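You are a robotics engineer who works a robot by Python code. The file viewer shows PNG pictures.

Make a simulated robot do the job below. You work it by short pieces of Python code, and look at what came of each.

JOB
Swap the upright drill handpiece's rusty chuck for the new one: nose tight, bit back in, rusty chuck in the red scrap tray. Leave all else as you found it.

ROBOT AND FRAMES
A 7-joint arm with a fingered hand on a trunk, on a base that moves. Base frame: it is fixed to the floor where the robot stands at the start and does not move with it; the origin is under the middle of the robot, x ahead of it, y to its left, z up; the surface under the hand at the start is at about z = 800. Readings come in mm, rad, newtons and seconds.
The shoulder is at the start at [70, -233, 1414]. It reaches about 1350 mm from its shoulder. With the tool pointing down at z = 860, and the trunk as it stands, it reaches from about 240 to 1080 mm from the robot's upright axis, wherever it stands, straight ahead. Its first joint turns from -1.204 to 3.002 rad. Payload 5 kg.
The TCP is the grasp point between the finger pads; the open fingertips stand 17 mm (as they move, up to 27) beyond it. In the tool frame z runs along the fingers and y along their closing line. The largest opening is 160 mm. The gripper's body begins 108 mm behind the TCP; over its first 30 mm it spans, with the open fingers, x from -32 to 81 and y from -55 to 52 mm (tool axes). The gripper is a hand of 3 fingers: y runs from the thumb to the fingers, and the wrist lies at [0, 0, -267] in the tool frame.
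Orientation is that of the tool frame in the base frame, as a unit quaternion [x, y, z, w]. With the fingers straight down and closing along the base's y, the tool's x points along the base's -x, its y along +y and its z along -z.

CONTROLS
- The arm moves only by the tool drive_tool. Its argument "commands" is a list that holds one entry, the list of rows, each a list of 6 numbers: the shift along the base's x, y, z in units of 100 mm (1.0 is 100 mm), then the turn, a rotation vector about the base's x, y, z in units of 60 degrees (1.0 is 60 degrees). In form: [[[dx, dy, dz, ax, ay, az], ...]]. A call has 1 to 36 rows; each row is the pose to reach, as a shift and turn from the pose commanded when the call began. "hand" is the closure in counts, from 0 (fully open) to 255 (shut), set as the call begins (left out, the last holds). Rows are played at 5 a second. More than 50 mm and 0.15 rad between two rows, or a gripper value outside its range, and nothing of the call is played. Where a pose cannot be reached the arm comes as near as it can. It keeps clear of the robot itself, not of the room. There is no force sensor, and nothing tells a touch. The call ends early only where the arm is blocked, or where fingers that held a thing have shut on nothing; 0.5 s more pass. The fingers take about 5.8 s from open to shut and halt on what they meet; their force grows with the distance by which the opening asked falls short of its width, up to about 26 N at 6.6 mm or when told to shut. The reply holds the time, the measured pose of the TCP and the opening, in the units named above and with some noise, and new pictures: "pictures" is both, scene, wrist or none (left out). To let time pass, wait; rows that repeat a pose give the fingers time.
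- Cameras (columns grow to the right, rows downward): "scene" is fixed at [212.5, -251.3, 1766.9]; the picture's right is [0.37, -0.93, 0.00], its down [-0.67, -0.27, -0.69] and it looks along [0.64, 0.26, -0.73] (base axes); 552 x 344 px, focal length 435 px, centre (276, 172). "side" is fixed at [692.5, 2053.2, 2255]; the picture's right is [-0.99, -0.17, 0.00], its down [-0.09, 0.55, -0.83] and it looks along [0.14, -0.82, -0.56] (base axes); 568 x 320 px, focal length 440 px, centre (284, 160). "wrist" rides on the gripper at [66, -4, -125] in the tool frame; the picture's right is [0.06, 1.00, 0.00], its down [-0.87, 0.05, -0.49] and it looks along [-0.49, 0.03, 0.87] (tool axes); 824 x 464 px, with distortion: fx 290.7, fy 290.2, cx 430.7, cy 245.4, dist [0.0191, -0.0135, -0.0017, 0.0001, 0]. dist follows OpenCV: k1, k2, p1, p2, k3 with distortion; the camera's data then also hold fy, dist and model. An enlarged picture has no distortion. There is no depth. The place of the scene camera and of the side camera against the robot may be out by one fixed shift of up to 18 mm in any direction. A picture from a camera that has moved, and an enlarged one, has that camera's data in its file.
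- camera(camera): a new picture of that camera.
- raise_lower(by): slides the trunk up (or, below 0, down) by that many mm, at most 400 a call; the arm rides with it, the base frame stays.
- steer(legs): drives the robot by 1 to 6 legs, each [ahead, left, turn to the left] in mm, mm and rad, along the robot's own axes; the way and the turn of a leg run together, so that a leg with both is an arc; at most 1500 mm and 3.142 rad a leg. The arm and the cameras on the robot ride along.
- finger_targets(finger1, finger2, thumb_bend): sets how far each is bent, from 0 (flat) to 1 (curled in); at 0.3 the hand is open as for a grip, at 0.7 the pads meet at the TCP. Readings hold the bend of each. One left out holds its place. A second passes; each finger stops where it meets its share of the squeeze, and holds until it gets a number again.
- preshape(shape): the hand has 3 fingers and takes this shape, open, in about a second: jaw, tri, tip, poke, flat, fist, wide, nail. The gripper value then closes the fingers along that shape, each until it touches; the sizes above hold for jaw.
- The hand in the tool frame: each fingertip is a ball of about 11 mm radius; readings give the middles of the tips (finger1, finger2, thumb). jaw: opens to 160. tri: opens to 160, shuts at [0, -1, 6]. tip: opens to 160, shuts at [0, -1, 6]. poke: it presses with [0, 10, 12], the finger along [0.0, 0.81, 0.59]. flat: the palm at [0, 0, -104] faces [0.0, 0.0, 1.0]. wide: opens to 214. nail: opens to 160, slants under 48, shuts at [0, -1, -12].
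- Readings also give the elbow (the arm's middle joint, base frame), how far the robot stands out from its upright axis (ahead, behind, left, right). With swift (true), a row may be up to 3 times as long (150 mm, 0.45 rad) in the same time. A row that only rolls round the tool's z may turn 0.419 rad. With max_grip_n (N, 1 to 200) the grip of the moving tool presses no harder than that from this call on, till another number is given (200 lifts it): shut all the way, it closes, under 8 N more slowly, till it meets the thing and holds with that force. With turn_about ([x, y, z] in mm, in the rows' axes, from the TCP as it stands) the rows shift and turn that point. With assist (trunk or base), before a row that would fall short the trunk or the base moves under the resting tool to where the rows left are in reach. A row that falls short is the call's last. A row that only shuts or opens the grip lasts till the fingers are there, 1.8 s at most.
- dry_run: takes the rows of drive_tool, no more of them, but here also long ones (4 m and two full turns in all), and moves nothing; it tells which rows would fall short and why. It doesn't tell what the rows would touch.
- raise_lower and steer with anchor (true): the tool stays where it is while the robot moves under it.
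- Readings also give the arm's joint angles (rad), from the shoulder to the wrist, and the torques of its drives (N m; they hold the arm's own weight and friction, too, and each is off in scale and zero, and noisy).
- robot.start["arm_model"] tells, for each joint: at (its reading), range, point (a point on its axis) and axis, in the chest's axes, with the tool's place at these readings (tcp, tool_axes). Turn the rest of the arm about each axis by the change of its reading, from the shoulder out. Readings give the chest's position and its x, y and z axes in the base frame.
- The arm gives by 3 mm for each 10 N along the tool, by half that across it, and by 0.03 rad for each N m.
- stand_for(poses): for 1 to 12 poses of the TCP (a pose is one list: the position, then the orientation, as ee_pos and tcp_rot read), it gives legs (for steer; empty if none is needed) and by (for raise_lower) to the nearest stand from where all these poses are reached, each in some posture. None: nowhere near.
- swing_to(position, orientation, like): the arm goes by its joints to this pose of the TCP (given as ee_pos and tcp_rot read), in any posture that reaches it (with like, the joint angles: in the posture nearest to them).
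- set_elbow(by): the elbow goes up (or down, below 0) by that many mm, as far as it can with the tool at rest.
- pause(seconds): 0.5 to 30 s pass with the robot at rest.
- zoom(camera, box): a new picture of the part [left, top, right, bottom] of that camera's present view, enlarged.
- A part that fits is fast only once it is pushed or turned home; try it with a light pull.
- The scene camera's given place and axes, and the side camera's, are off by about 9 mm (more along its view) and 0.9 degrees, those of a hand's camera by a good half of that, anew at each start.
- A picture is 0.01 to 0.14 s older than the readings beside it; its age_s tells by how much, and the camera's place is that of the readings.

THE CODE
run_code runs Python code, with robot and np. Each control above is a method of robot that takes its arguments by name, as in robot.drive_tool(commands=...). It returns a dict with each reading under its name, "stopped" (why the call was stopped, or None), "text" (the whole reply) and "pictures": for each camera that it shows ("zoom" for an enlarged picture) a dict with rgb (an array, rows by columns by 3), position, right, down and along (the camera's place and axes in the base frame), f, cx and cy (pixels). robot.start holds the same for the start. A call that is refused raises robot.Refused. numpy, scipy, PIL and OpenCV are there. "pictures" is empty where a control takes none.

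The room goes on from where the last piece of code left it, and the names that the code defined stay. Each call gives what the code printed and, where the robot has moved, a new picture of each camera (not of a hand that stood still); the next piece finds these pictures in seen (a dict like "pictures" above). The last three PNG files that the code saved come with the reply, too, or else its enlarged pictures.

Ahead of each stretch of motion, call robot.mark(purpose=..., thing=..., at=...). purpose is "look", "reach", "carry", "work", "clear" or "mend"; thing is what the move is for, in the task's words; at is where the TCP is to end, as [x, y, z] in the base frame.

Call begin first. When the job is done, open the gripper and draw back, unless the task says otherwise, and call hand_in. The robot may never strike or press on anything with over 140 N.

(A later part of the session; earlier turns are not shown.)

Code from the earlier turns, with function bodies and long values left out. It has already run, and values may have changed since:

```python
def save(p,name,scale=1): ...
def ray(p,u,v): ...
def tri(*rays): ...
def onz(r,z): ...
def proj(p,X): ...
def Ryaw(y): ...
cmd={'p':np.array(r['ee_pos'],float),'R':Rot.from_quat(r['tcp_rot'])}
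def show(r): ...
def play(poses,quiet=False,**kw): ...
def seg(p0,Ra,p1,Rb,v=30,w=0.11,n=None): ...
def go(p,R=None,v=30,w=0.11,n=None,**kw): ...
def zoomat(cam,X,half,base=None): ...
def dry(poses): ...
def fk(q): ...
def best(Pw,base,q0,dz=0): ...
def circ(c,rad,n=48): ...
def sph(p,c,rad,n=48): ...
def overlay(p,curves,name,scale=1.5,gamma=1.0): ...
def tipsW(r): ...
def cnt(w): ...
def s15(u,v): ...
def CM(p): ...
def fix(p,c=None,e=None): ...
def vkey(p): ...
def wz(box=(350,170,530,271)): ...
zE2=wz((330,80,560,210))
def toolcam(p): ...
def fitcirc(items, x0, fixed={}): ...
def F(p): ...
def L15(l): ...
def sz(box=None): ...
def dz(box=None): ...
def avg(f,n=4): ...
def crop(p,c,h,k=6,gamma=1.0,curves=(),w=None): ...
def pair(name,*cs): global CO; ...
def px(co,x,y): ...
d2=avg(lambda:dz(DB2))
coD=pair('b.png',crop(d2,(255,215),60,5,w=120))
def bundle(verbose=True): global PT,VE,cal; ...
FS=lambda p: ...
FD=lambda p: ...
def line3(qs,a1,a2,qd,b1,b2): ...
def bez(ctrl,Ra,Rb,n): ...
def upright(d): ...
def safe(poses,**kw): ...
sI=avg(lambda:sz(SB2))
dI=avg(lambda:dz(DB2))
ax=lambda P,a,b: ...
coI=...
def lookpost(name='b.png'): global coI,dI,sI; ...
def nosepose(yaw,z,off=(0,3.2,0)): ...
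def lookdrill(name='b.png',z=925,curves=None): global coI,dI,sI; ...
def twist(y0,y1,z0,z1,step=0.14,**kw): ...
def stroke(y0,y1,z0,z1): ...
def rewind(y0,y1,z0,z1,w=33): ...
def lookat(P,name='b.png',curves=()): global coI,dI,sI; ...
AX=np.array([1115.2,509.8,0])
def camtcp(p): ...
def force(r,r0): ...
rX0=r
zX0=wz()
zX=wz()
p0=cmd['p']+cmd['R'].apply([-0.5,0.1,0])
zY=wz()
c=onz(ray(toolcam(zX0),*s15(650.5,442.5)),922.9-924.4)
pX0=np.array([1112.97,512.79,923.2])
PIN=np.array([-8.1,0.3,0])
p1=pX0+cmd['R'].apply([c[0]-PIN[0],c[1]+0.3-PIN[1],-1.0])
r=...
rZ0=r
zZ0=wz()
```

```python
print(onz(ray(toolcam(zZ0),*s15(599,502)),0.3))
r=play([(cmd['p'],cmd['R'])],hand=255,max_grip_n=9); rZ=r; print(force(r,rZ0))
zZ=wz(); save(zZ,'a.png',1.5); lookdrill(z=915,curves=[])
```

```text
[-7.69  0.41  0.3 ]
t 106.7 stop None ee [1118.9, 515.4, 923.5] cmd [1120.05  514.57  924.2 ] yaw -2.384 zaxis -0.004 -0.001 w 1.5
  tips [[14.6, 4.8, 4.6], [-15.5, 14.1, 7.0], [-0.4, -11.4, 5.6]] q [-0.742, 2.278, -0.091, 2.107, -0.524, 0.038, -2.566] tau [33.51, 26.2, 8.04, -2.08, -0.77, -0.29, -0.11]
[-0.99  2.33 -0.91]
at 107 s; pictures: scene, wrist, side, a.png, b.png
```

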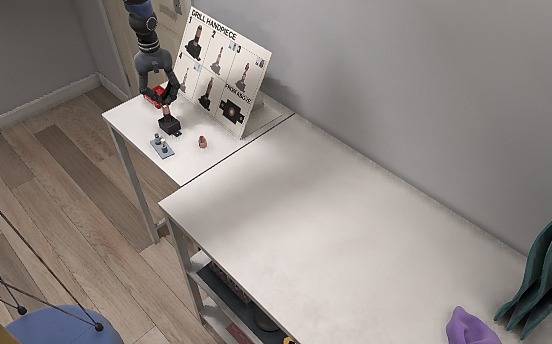

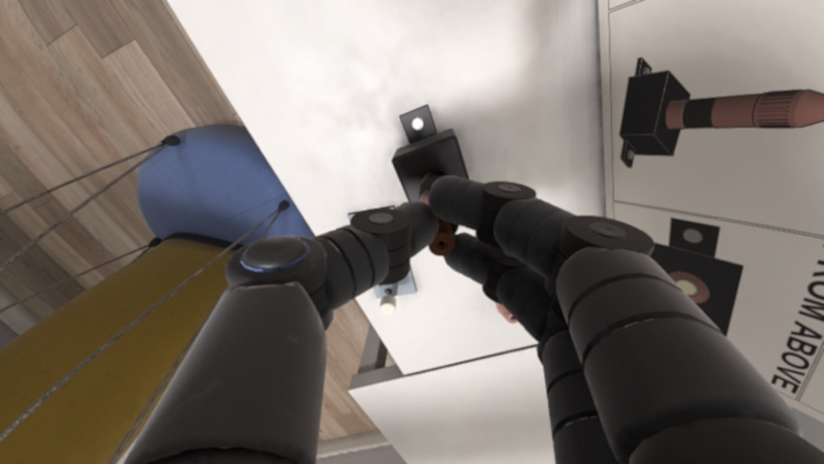

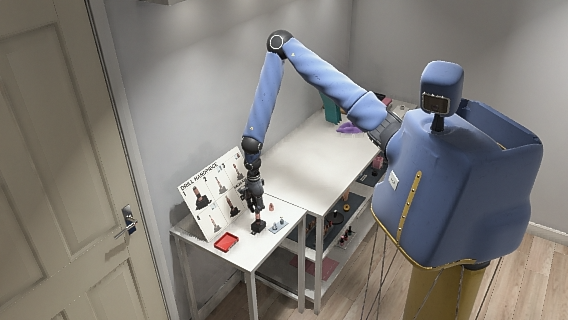

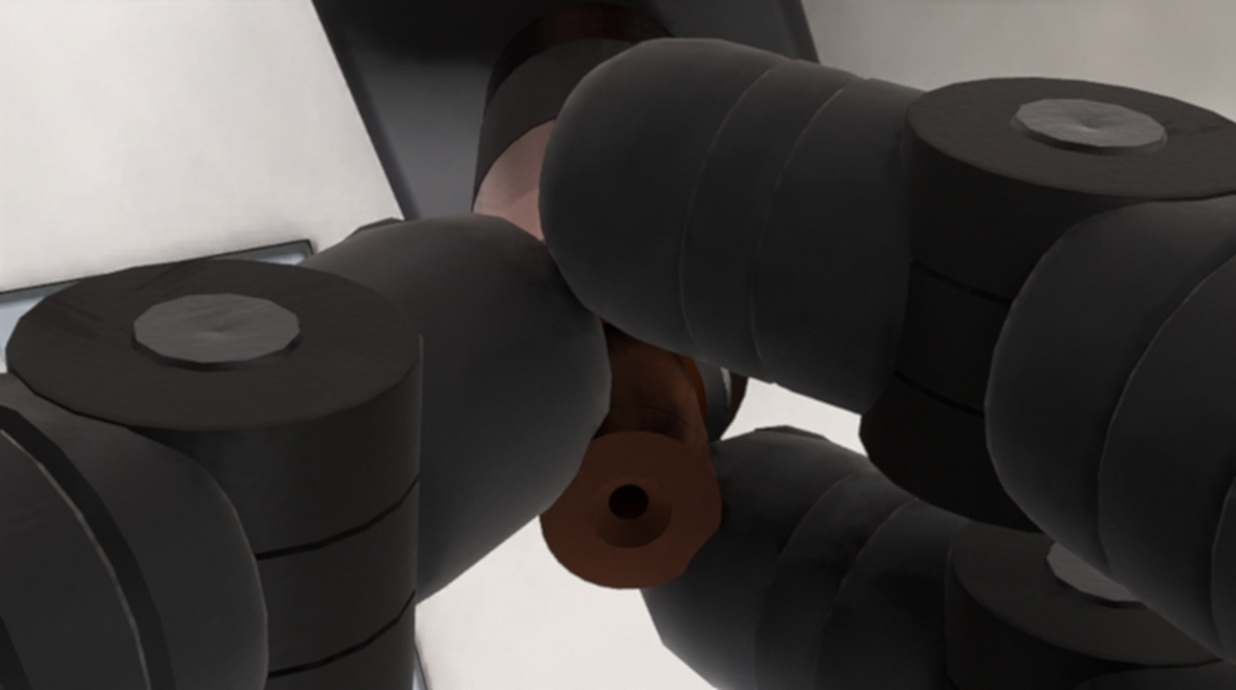

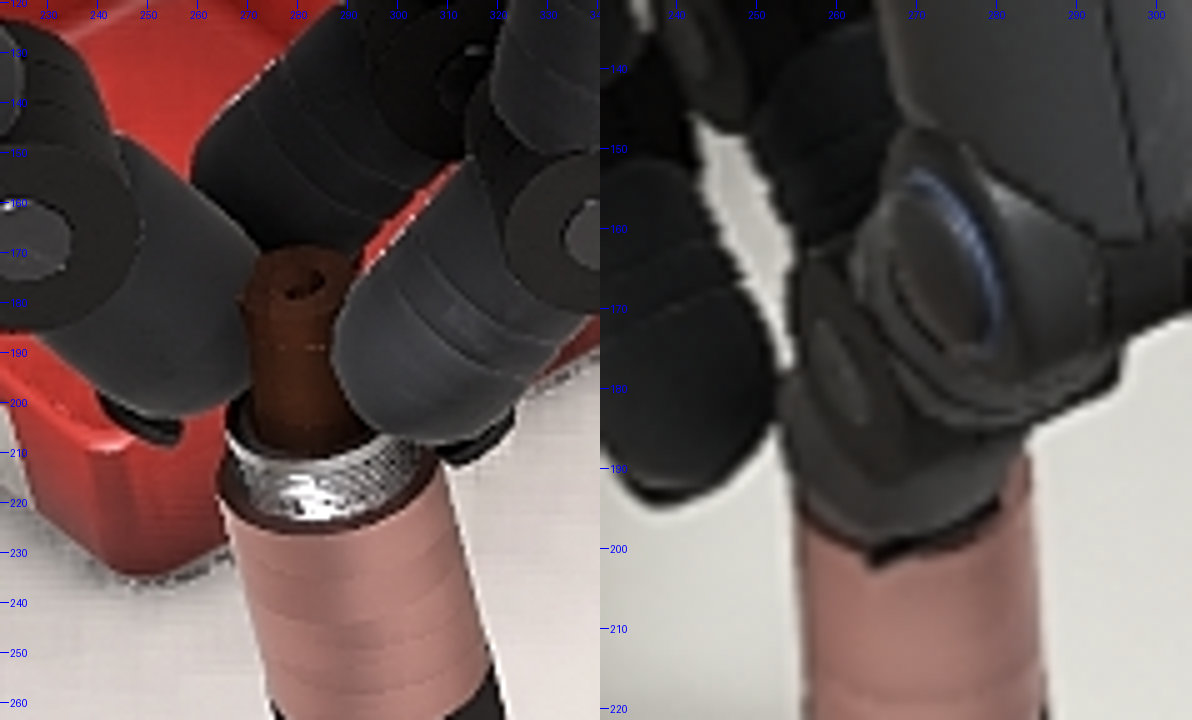

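```python
robot.mark(purpose='carry',thing='rusty chuck',at=[1236,634,843])
p0=cmd['p']+cmd['R'].apply([0.5,-2.3,0])
r=play([(p0+[0,0,h],cmd['R']) for h in (0.5,3,7,12)]); print(force(r,rZ0)); rY=r
zY=wz(); pair('a.png',crop(zZ,(425,310),110,3,w=100,gamma=0.7),crop(zY,(425,310),110,3,w=100,gamma=0.7)); lookdrill(z=920,curves=[ax(AX+[0,0,910],0,30)])
```

```text
t 107.8 stop None ee [1120.5, 517.0, 937.3] cmd [1118.83  516.58  936.2 ] yaw -2.384 zaxis -0.001 -0.003 w 0.2
  tips [[14.6, 4.8, 4.6], [-15.5, 14.1, 7.0], [-0.4, -11.4, 5.6]] q [-0.714, 2.285, -0.098, 2.119, -0.536, 0.047, -2.56] tau [32.55, 27.21, 10.44, -0.86, 0.29, 0.35, -0.06]
[ 0.26 -1.24 -1.38]
at 108 s; pictures: scene, wrist, side, a.png, b.png
```

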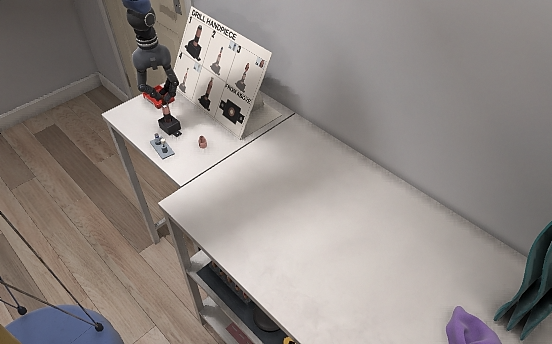

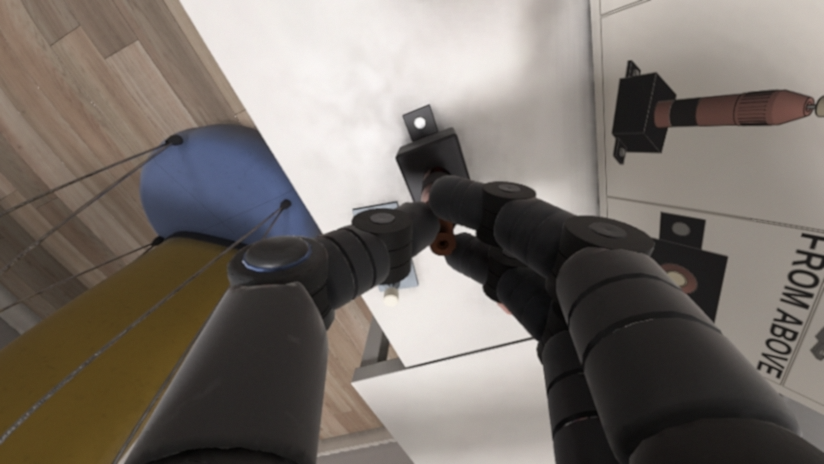

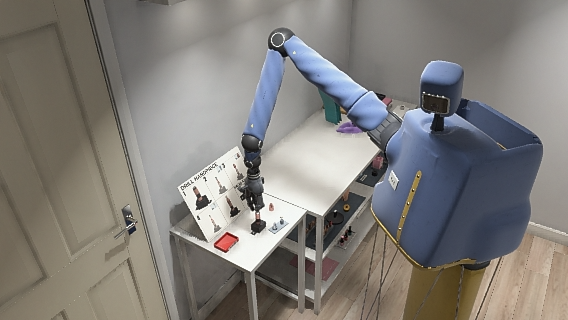

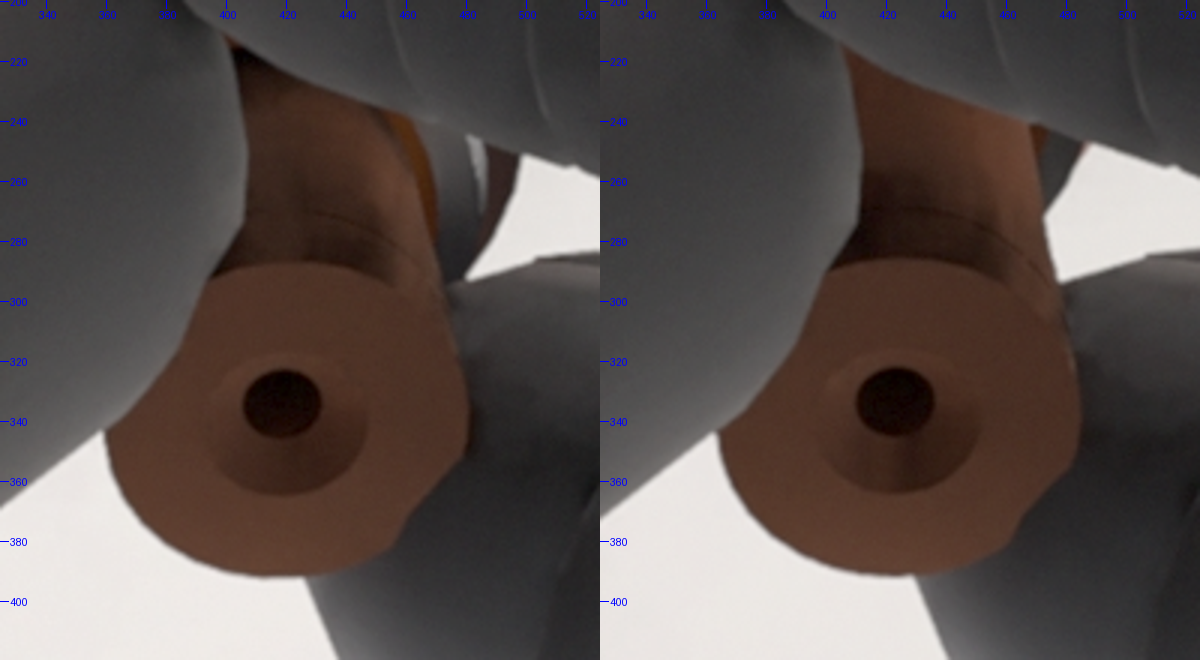

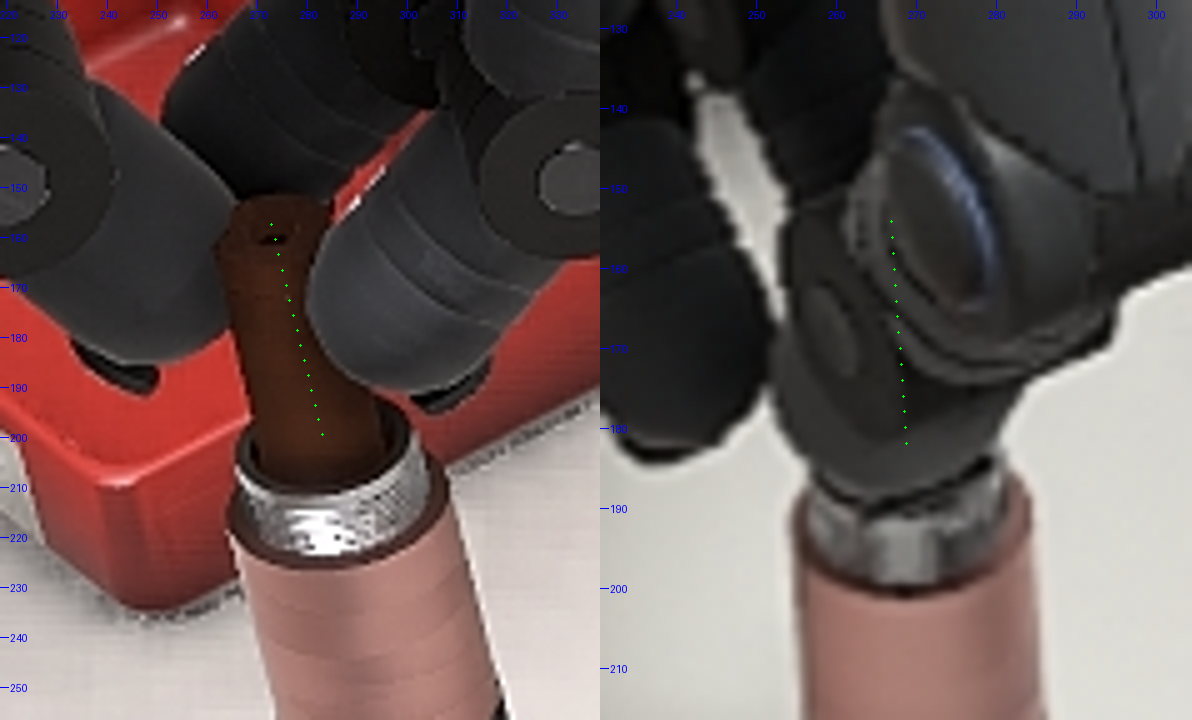

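```python
PINCH_DRILL=cmd['p'].copy()-[0,0,12]
p0=cmd['p'].copy(); up=p0+[0,0,28]; PTR=np.array([1234,634,847.])
poses=[(p0+[0,0,h],cmd['R']) for h in (4,11,19,28)]+bez([up,up+[0,0,25],[1200,600,990],PTR+[0,0,80],PTR],cmd['R'],cmd['R'],13)
r=safe(poses); r1=r
z1_=wz(); save(z1_,'a.png',1.5); lookat(PTR+[-4,-8,-20])
```

```text
t 111.6 stop None ee [1234.3, 634.7, 847.4] cmd [1234.  634.  847.] yaw -2.384 zaxis -0.003 -0.003 w 0.2
  tips [[14.6, 4.8, 4.6], [-15.5, 14.1, 7.0], [-0.4, -11.4, 5.6]] q [-1.107, 2.435, 0.208, 1.782, -0.503, 0.161, -2.47] tau [46.66, 13.77, 9.39, -2.38, -0.02, 0.15, -0.1]
at 112 s; pictures: scene, wrist, side, a.png, b.png
```

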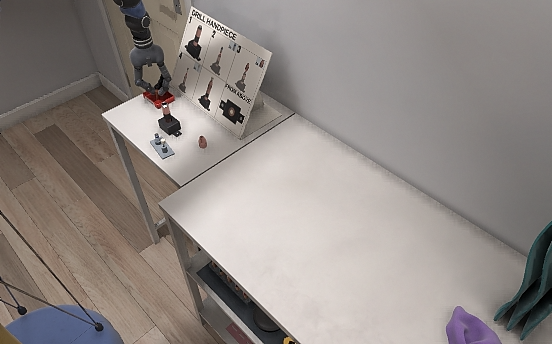

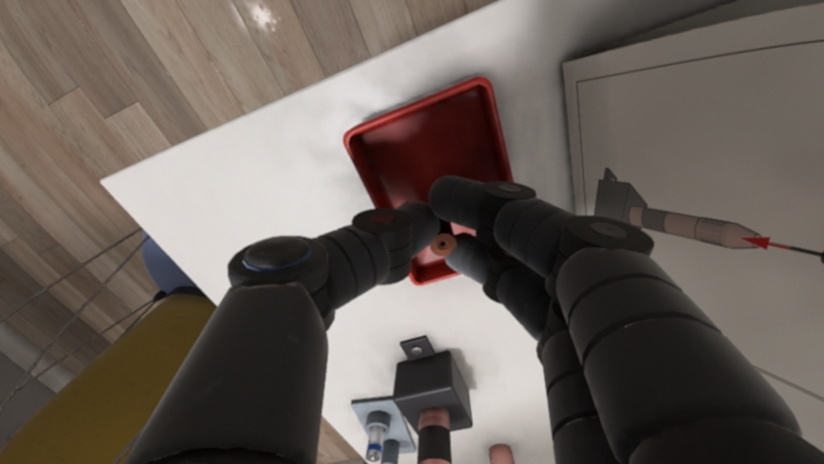

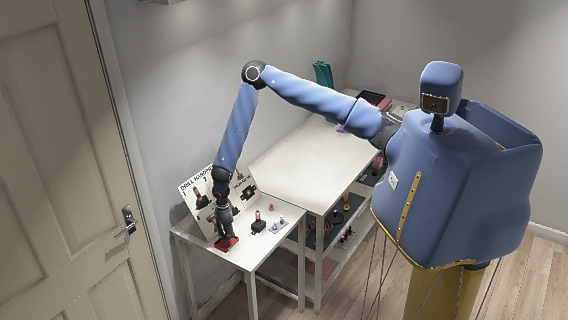

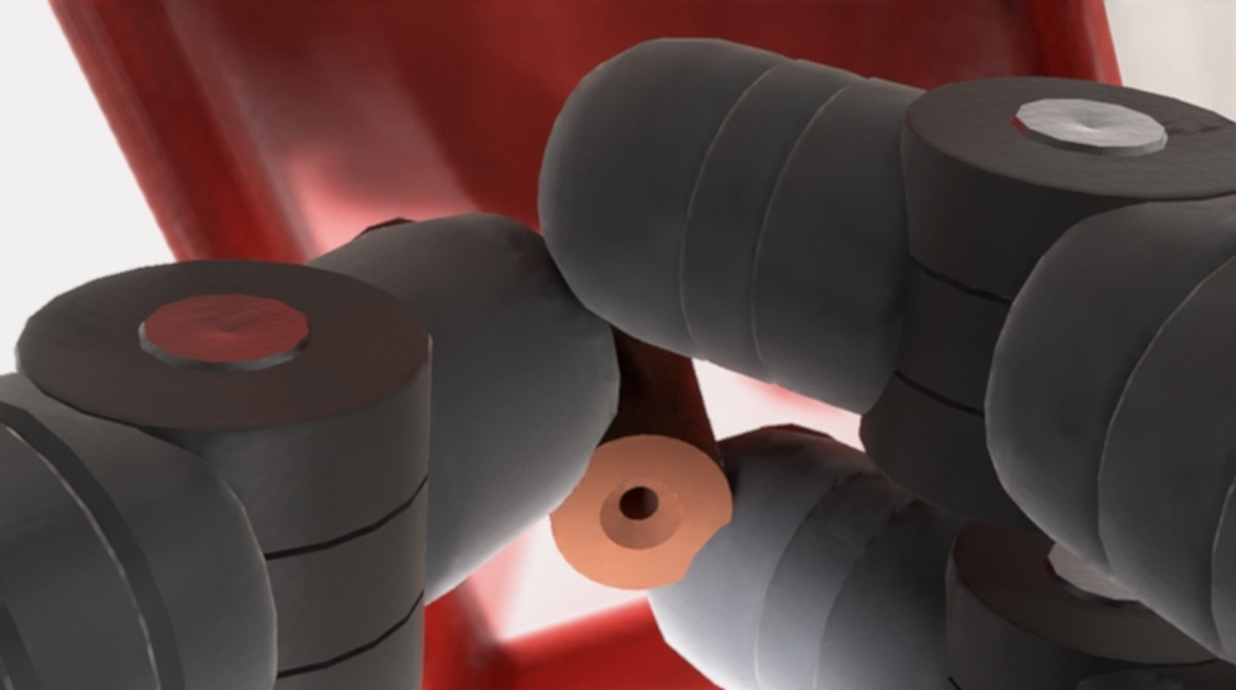

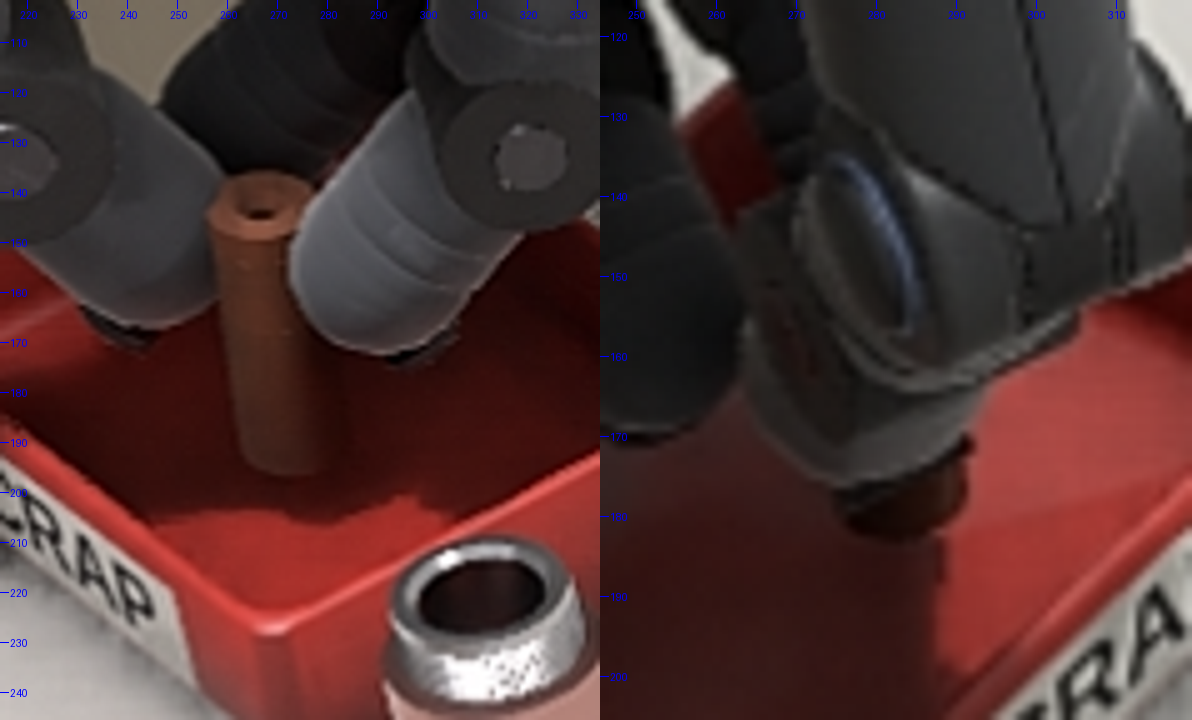

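```python
bt=fitcirc([(FS(sI),[px(coI,*a) for a in [(243,459),(262,471),(290,474),(320,468)]]),(FD(dI),[px(coI,*a) for a in [(850,525),(880,538),(915,538),(950,520),(966,495)]])],[1230,626,810,6.2],{3:6.2}); print(bt)
r=go([1234,634,841.5],n=2); print(force(r,r1))
robot.mark(purpose='clear',thing='rusty chuck',at=[1234,634,880])
r=play([(cmd['p'],cmd['R'])],hand=cnt(20))
lookat(PTR+[-4,-8,-20],'a.png')
lookdrill('c.png',z=905,curves=[]); sK,dK,coK=sI,dI,coI
lookat(np.array([1030,495,832.]),'b.png')
```

```text
(array([1230.01,  630.34,  813.79,    6.2 ]), 0.12272834918438828)
t 112.3 stop None ee [1235.0, 634.1, 842.0] cmd [1234.   634.   841.5] yaw -2.384 zaxis -0.004 -0.001 w 0.2
  tips [[14.6, 4.8, 4.6], [-15.5, 14.1, 7.0], [-0.4, -11.4, 5.6]] q [-1.117, 2.436, 0.209, 1.775, -0.496, 0.157, -2.47] tau [46.5, 13.26, 9.34, -2.51, 0.0, 0.18, -0.09]
[-0.01 -0.07  0.28]
t 113.8 stop None ee [1234.8, 634.0, 842.2] cmd [1234.   634.   841.5] yaw -2.384 zaxis -0.004 -0.001 w 19.3
  tips [[15.2, 19.8, 6.2], [-15.0, 20.8, 6.7], [0.6, -22.5, 4.9]] q [-1.117, 2.436, 0.209, 1.777, -0.496, 0.157, -2.47] tau [46.15, 13.86, 9.53, -2.77, -0.13, 0.11, -0.07]
at 114 s; pictures: scene, wrist, side, a.png, c.png, b.png
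```

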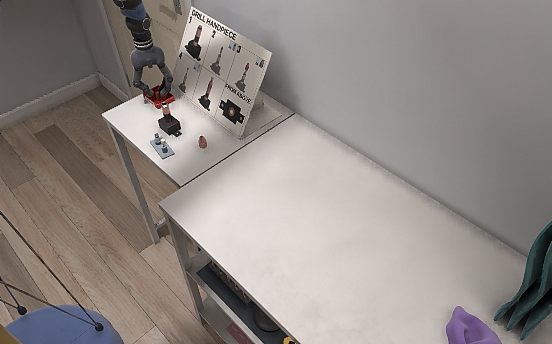

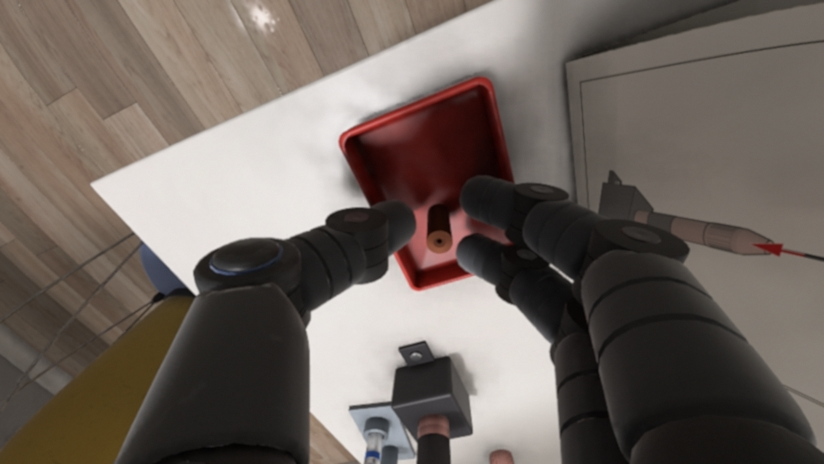

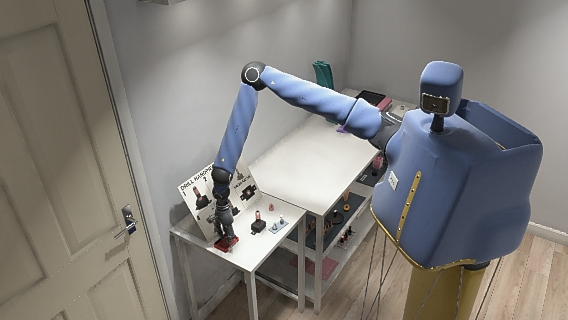

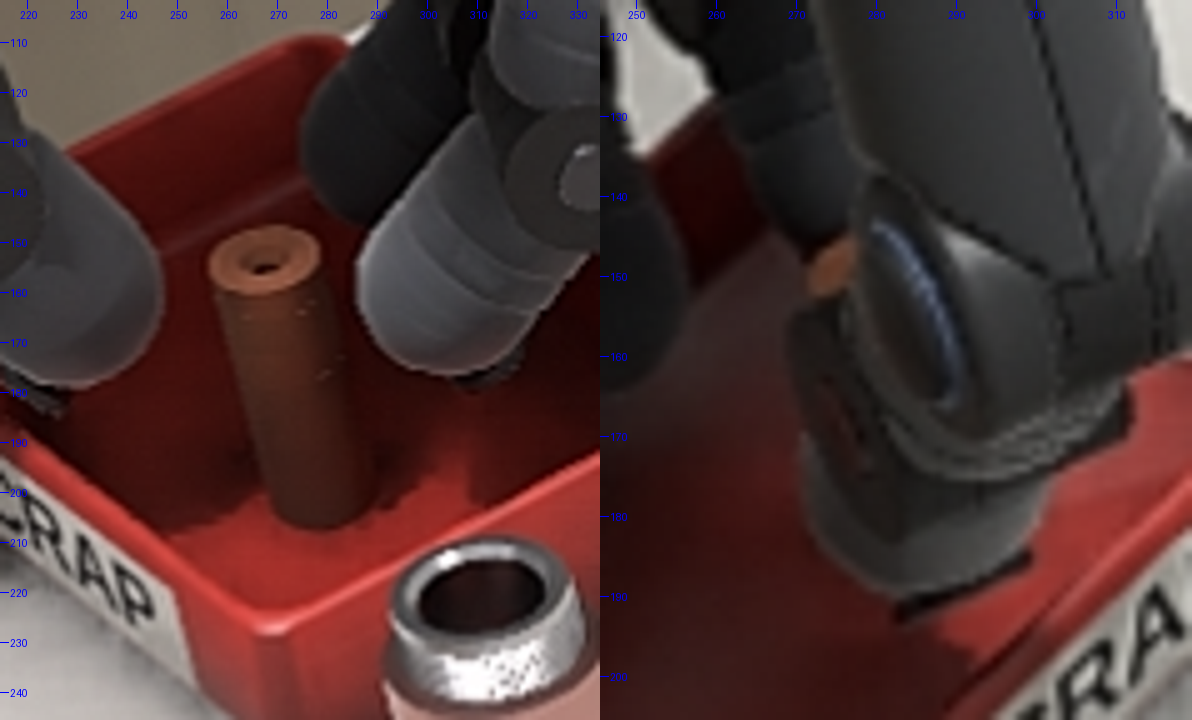

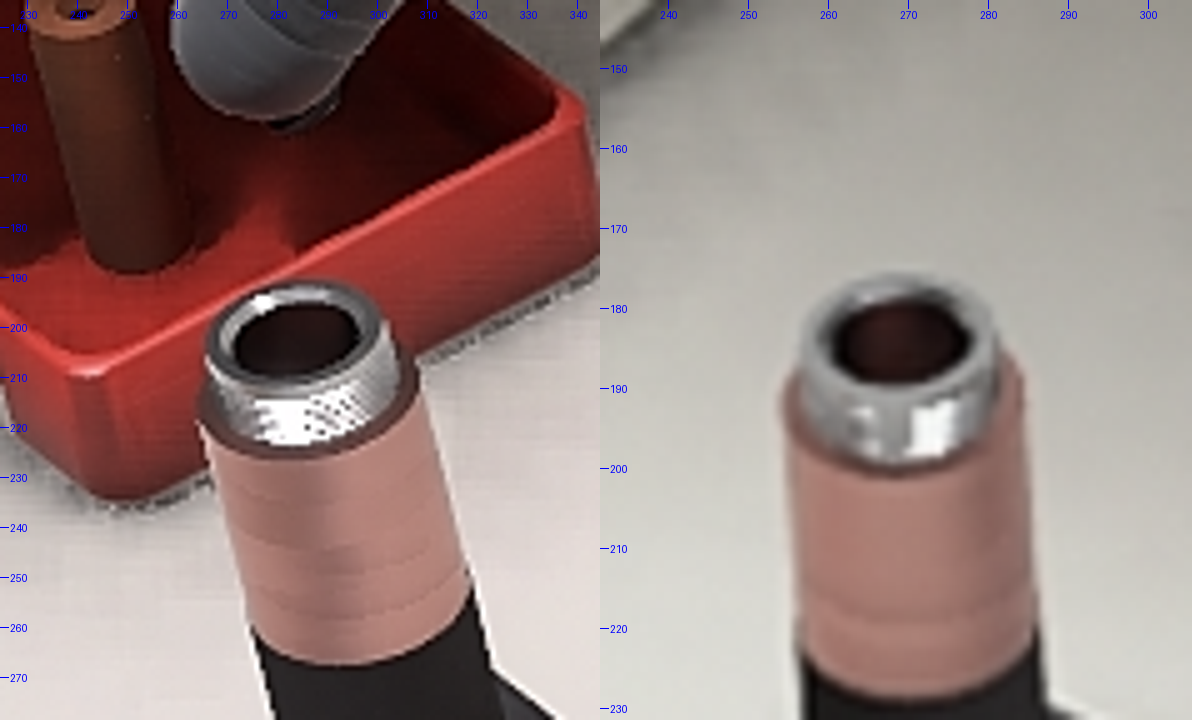

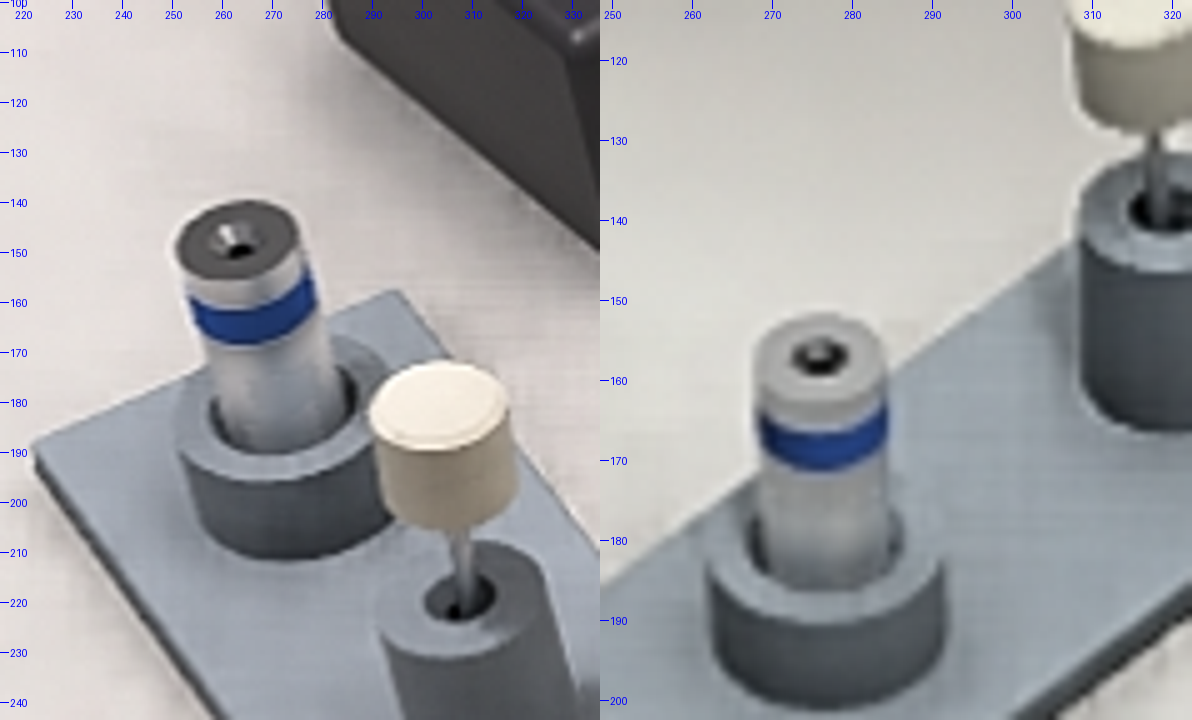

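```python
NC=tri(ray(FS(sI),*px(coI,237.5,240)),ray(FD(dI),*px(coI,820,356))); print('new chuck',NC); NC=NC[0]
print('cup',fitcirc([(FS(sI),[px(coI,*a) for a in [(176,440),(200,468),(260,481),(320,470),(365,443)]]),(FD(dI),[px(coI,*a) for a in [(707,560),(740,605),(820,624),(900,605),(943,555)]])],[1035,505,817,11.5]))
SK=tri(ray(FS(sK),*px(coK,295,334)),ray(FD(dK),*px(coK,899,335))); print('socket',SK)
blk=[tri(ray(F(zE2),*s15(*a)),ray(FD(d2),*px(coD,*b)))[0] for a,b in [((480,212),(472,146)),((807,395),(258,358)),((349,497),(258,45))]]; print(np.array(blk))
b0=onz(ray(F(zE2),*s15(478,210)),839); b1=onz(ray(F(zE2),*s15(810,393)),839); b2=onz(ray(F(zE2),*s15(346,499)),839); print(b0,b1,b2)
e1=(b1-b0)/np.linalg.norm(b1-b0); e2=np.array([e1[1],-e1[0],0])
def dblock(P):
    q=np.c_[(P-b0)@e1,(P-b0)@e2,P[:,2]]; lo=np.array([0,0,790]);hi=np.array([np.linalg.norm(b1-b0),np.linalg.norm(b2-b0),839]); return np.linalg.norm(q-np.clip(q,lo,hi),axis=1)
def dcyl(P,c,rad,top): return np.hypot(np.maximum(np.linalg.norm(P[:,:2]-c,axis=1)-rad,0),np.maximum(P[:,2]-top,0))
def handpts(w):
    out=[]
    for x,s,y0,rad in ((15,1,w/2+11,11),(-15,1,w/2+11,11),(0,-1,w/2+12,12.3)):
        ch=[(y0,5.5,rad),(y0+22,-16,rad+3),(y0+40,-45,rad+5)]
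        for a,b in zip(ch[:-1],ch[1:]):
            for t in np.linspace(0,1,10):
                v=np.array(a)*(1-t)+np.array(b)*t; out.append([x,s*v[0],v[1],v[2]])
    return np.array(out)
H=handpts(18)
for yaw in np.arange(3.1,4.25,0.1):
    R=Ryaw(yaw); P=NC-R.apply([-8.1,1.2,0])+R.apply(H[:,:3])
    print('%.1f'%yaw,'block %.1f bit %.1f body %.1f'%((dblock(P)-H[:,3]).min(),(dcyl(P,[1011.2,461],7,854)-H[:,3]).min(),(dcyl(P,AX[:2],12.5,909)-H[:,3]).min()))
```

```text
new chuck (array([1035.86,  504.73,  841.39]), [0.06930399771251225, 0.06930399771263131])
cup (array([1036.07,  505.12,  816.97,   11.99]), 0.14570517961750645)
socket (array([1115.27,  509.84,  908.57]), [0.01979399391007553, 0.01979399391030043])
[[1081.24  493.48  835.65]
 [1105.07  545.93  834.58]
 [1122.99  473.58  835.28]]
[1080.34  493.25  839.  ] [1103.83  545.58  839.  ] [1124.4   473.46  839.  ]
3.1 block 12.7 bit -4.0 body 38.7
3.2 block 10.2 bit -0.3 body 36.1
3.3 block 7.9 bit 3.7 body 33.7
3.4 block 5.4 bit 7.6 body 31.4
3.5 block 3.1 bit 11.4 body 28.4
3.6 block 1.0 bit 14.9 body 24.7
3.7 block -0.6 bit 18.1 body 20.4
3.8 block -1.2 bit 20.9 body 15.6
3.9 block -0.9 bit 23.2 body 10.1
4.0 block -0.1 bit 25.2 body 4.2
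4.1 block 0.8 bit 27.2 body -1.6
4.2 block 1.9 bit 29.2 body -6.8
at 114 s; pictures: none, as the robot has not moved
```

```python
def clear(poses,w,things):
    H=handpts(w); m={}
    for p,R in poses:
        P=p+R.apply(H[:,:3])
        for k,f in things.items(): m[k]=min(m.get(k,1e9),round(float((f(P)-H[:,3]).min()),1))
    return m
TH={'block':dblock,'bit':lambda P:dcyl(P,[1011.2,461],7,854),'body':lambda P:dcyl(P,AX[:2],12.5,909)}
R2=Ryaw(3.38); p1=NC-R2.apply([-8.0,1.2,0])+[-0.5,0,-1.0]
robot.mark(purpose='reach',thing='new chuck',at=[float(x) for x in p1])
p0=cmd['p'].copy(); up=p0+[0,0,26]
poses=[(p0+[0,0,h],cmd['R']) for h in (8,26)]+bez([up,up+[0,0,60],p1+[10,90,110],p1+[0,0,70],p1+[0,0,24]],cmd['R'],R2,13)
print(clear(poses,20,TH))
r=safe(poses); r2=r
z2_=wz(); save(z2_,'a.png',1.5); print(camtcp(z2_)); lookat(np.array([1030,495,845.]),'b.png')
```

```text
{'block': 15.9, 'bit': 12.6, 'body': 5.0}
t 117.3 stop None ee [1043.7, 507.3, 865.2] cmd [1042.85  507.78  864.39] yaw -2.905 zaxis -0.006 0.001 w 19.7
  tips [[15.2, 19.8, 6.2], [-15.0, 20.8, 6.7], [0.6, -22.5, 4.9]] q [-0.843, 2.119, -0.012, 2.197, -0.604, -0.162, -2.072] tau [29.31, 25.64, 9.67, 3.14, -0.19, 0.24, -0.09]
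[1043.7   508.83  865.61]
at 117 s; pictures: scene, wrist, side, a.png, b.png
```

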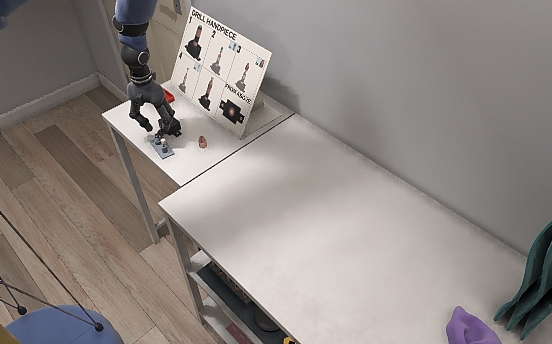

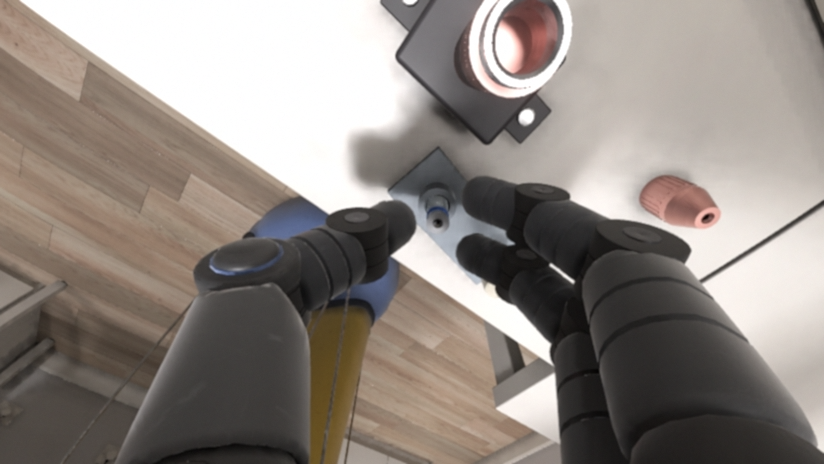

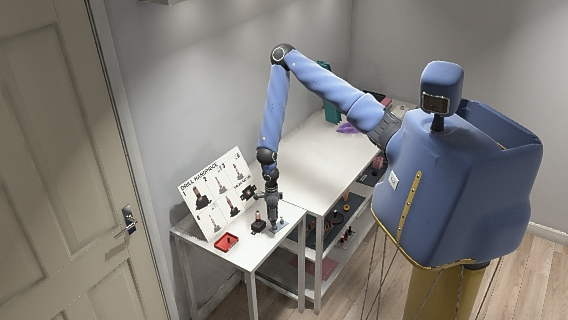

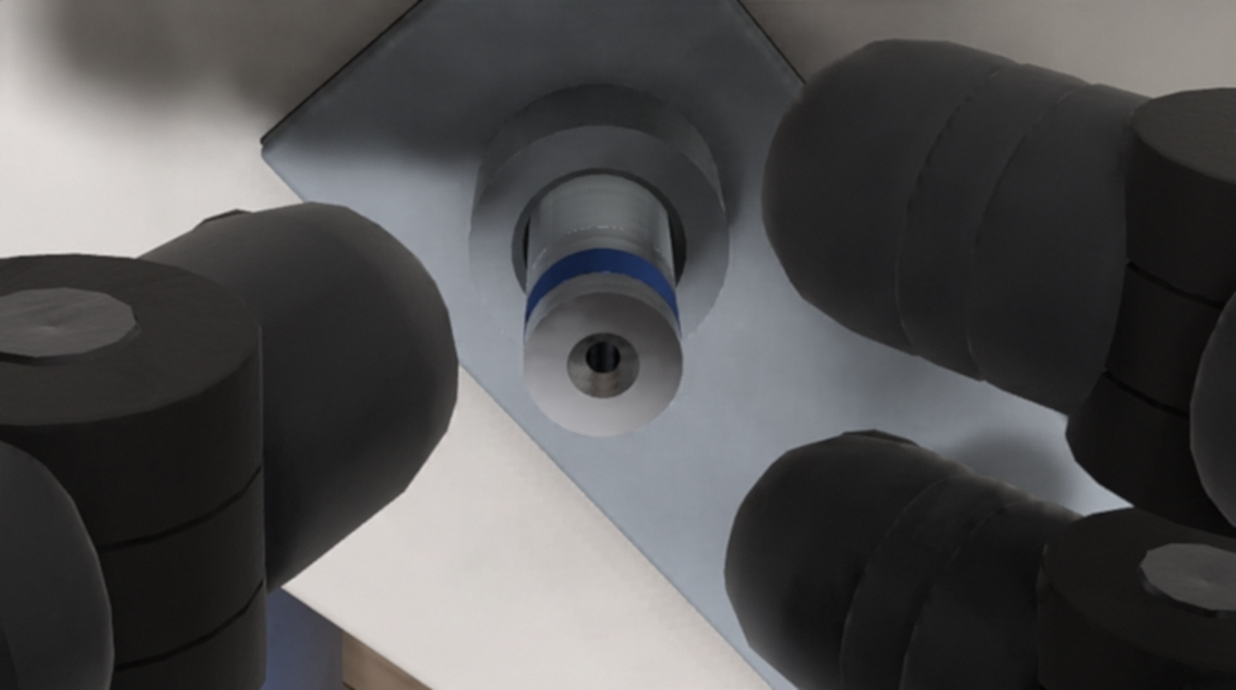

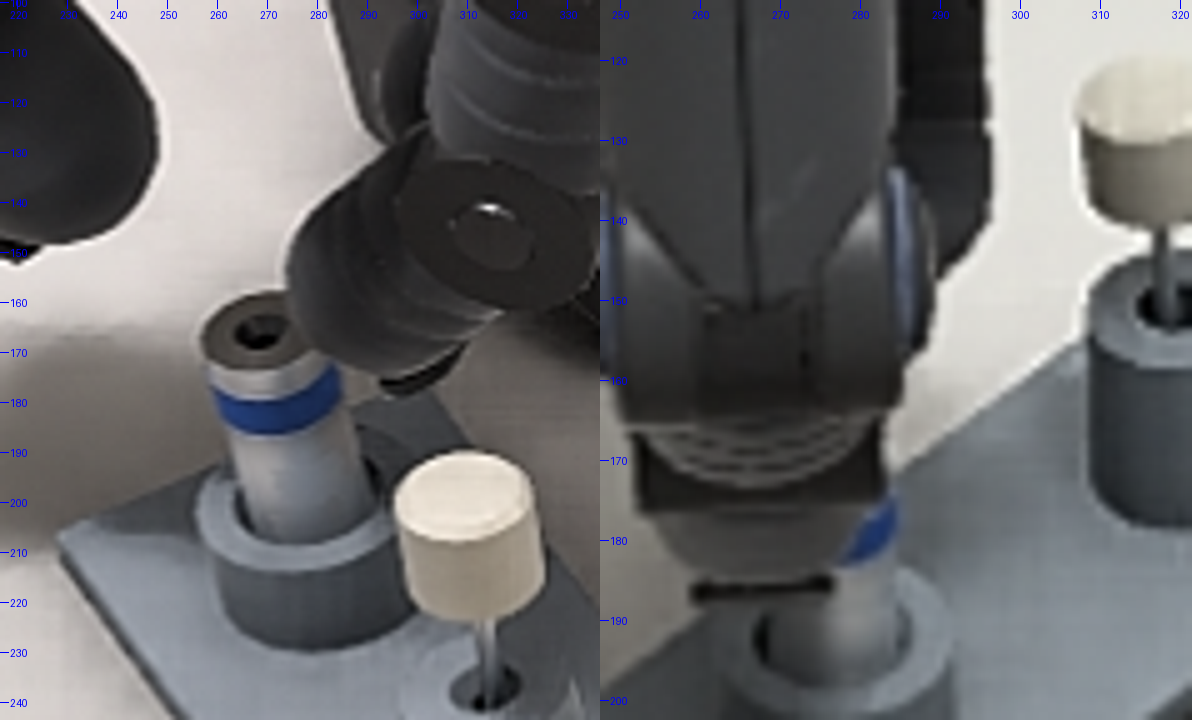

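```python
c=onz(ray(toolcam(z2_),*s15(603,365)),23.9); print(c)
p1=cmd['p']+cmd['R'].apply([c[0]+7.9,c[1]-1.3,24.2])
r=go(p1,n=4); r3=r
z3_=wz(); save(z3_,'a.png',1.5); print(camtcp(z3_))
```

```text
[-8.05  1.17 23.9 ]
t 118.4 stop None ee [1043.5, 507.7, 839.8] cmd [1042.67  507.88  840.19] yaw -2.903 zaxis -0.004 -0.000 w 19.7
  tips [[15.2, 19.8, 6.2], [-15.0, 20.8, 6.7], [0.6, -22.5, 4.9]] q [-0.922, 2.119, 0.023, 2.171, -0.576, -0.183, -2.079] tau [30.32, 22.51, 9.46, 4.05, 0.0, 0.09, -0.09]
[1043.4   507.54  840.25]
at 118 s; pictures: scene, wrist, side, a.png
```

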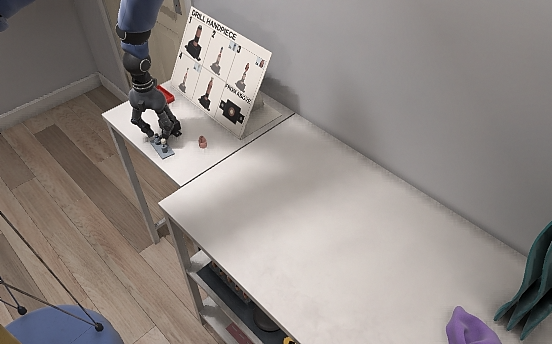

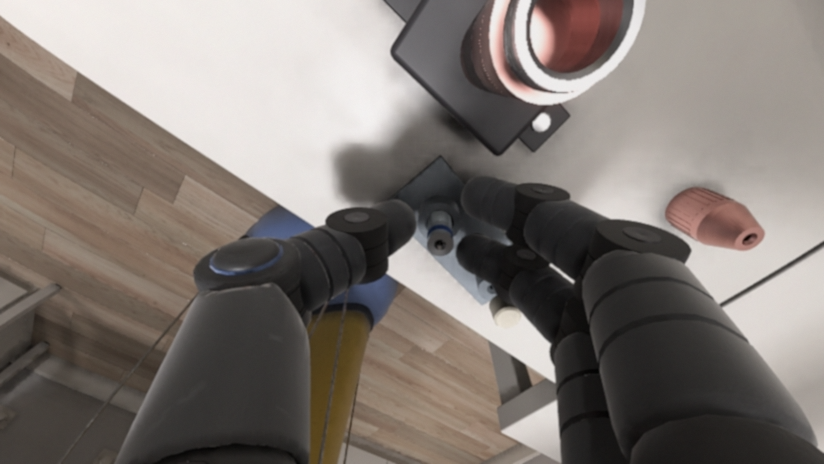

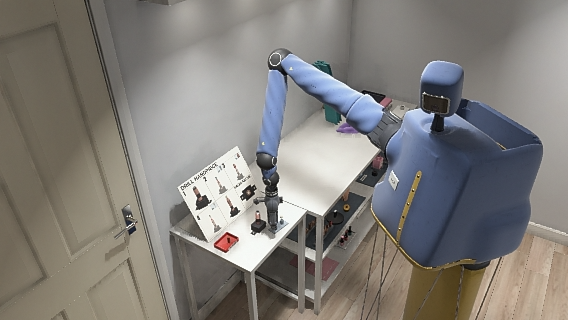

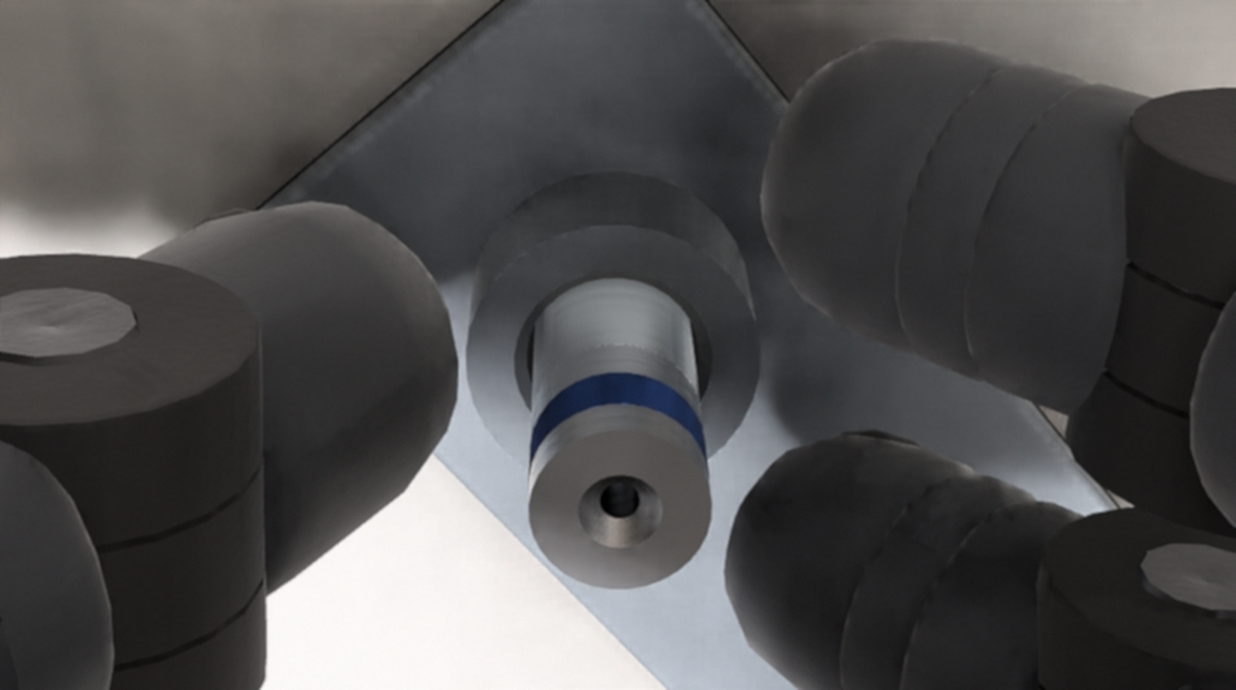

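```python
print(onz(ray(toolcam(z3_),*s15(620,511)),-1.3))
r=play([(cmd['p'],cmd['R'])],hand=255,max_grip_n=9); r4=r; print(force(r,r3))
z4_=wz(); overlay(z4_,[],'a.png',gamma=0.7); lookat(np.array([1030,495,835.]),'b.png')
```

```text
[-7.44  1.86 -1.3 ]
t 119.9 stop None ee [1043.5, 507.8, 840.2] cmd [1042.67  507.88  840.19] yaw -2.903 zaxis -0.004 -0.000 w 1.4
  tips [[15.7, 5.2, 3.9], [-14.8, 13.0, 7.4], [-0.4, -11.5, 3.6]] q [-0.92, 2.119, 0.021, 2.171, -0.576, -0.183, -2.079] tau [29.92, 23.49, 10.54, 3.61, 0.13, 0.13, -0.03]
[ 0.18 -0.38 -1.19]
at 120 s; pictures: scene, wrist, side, a.png, b.png
```

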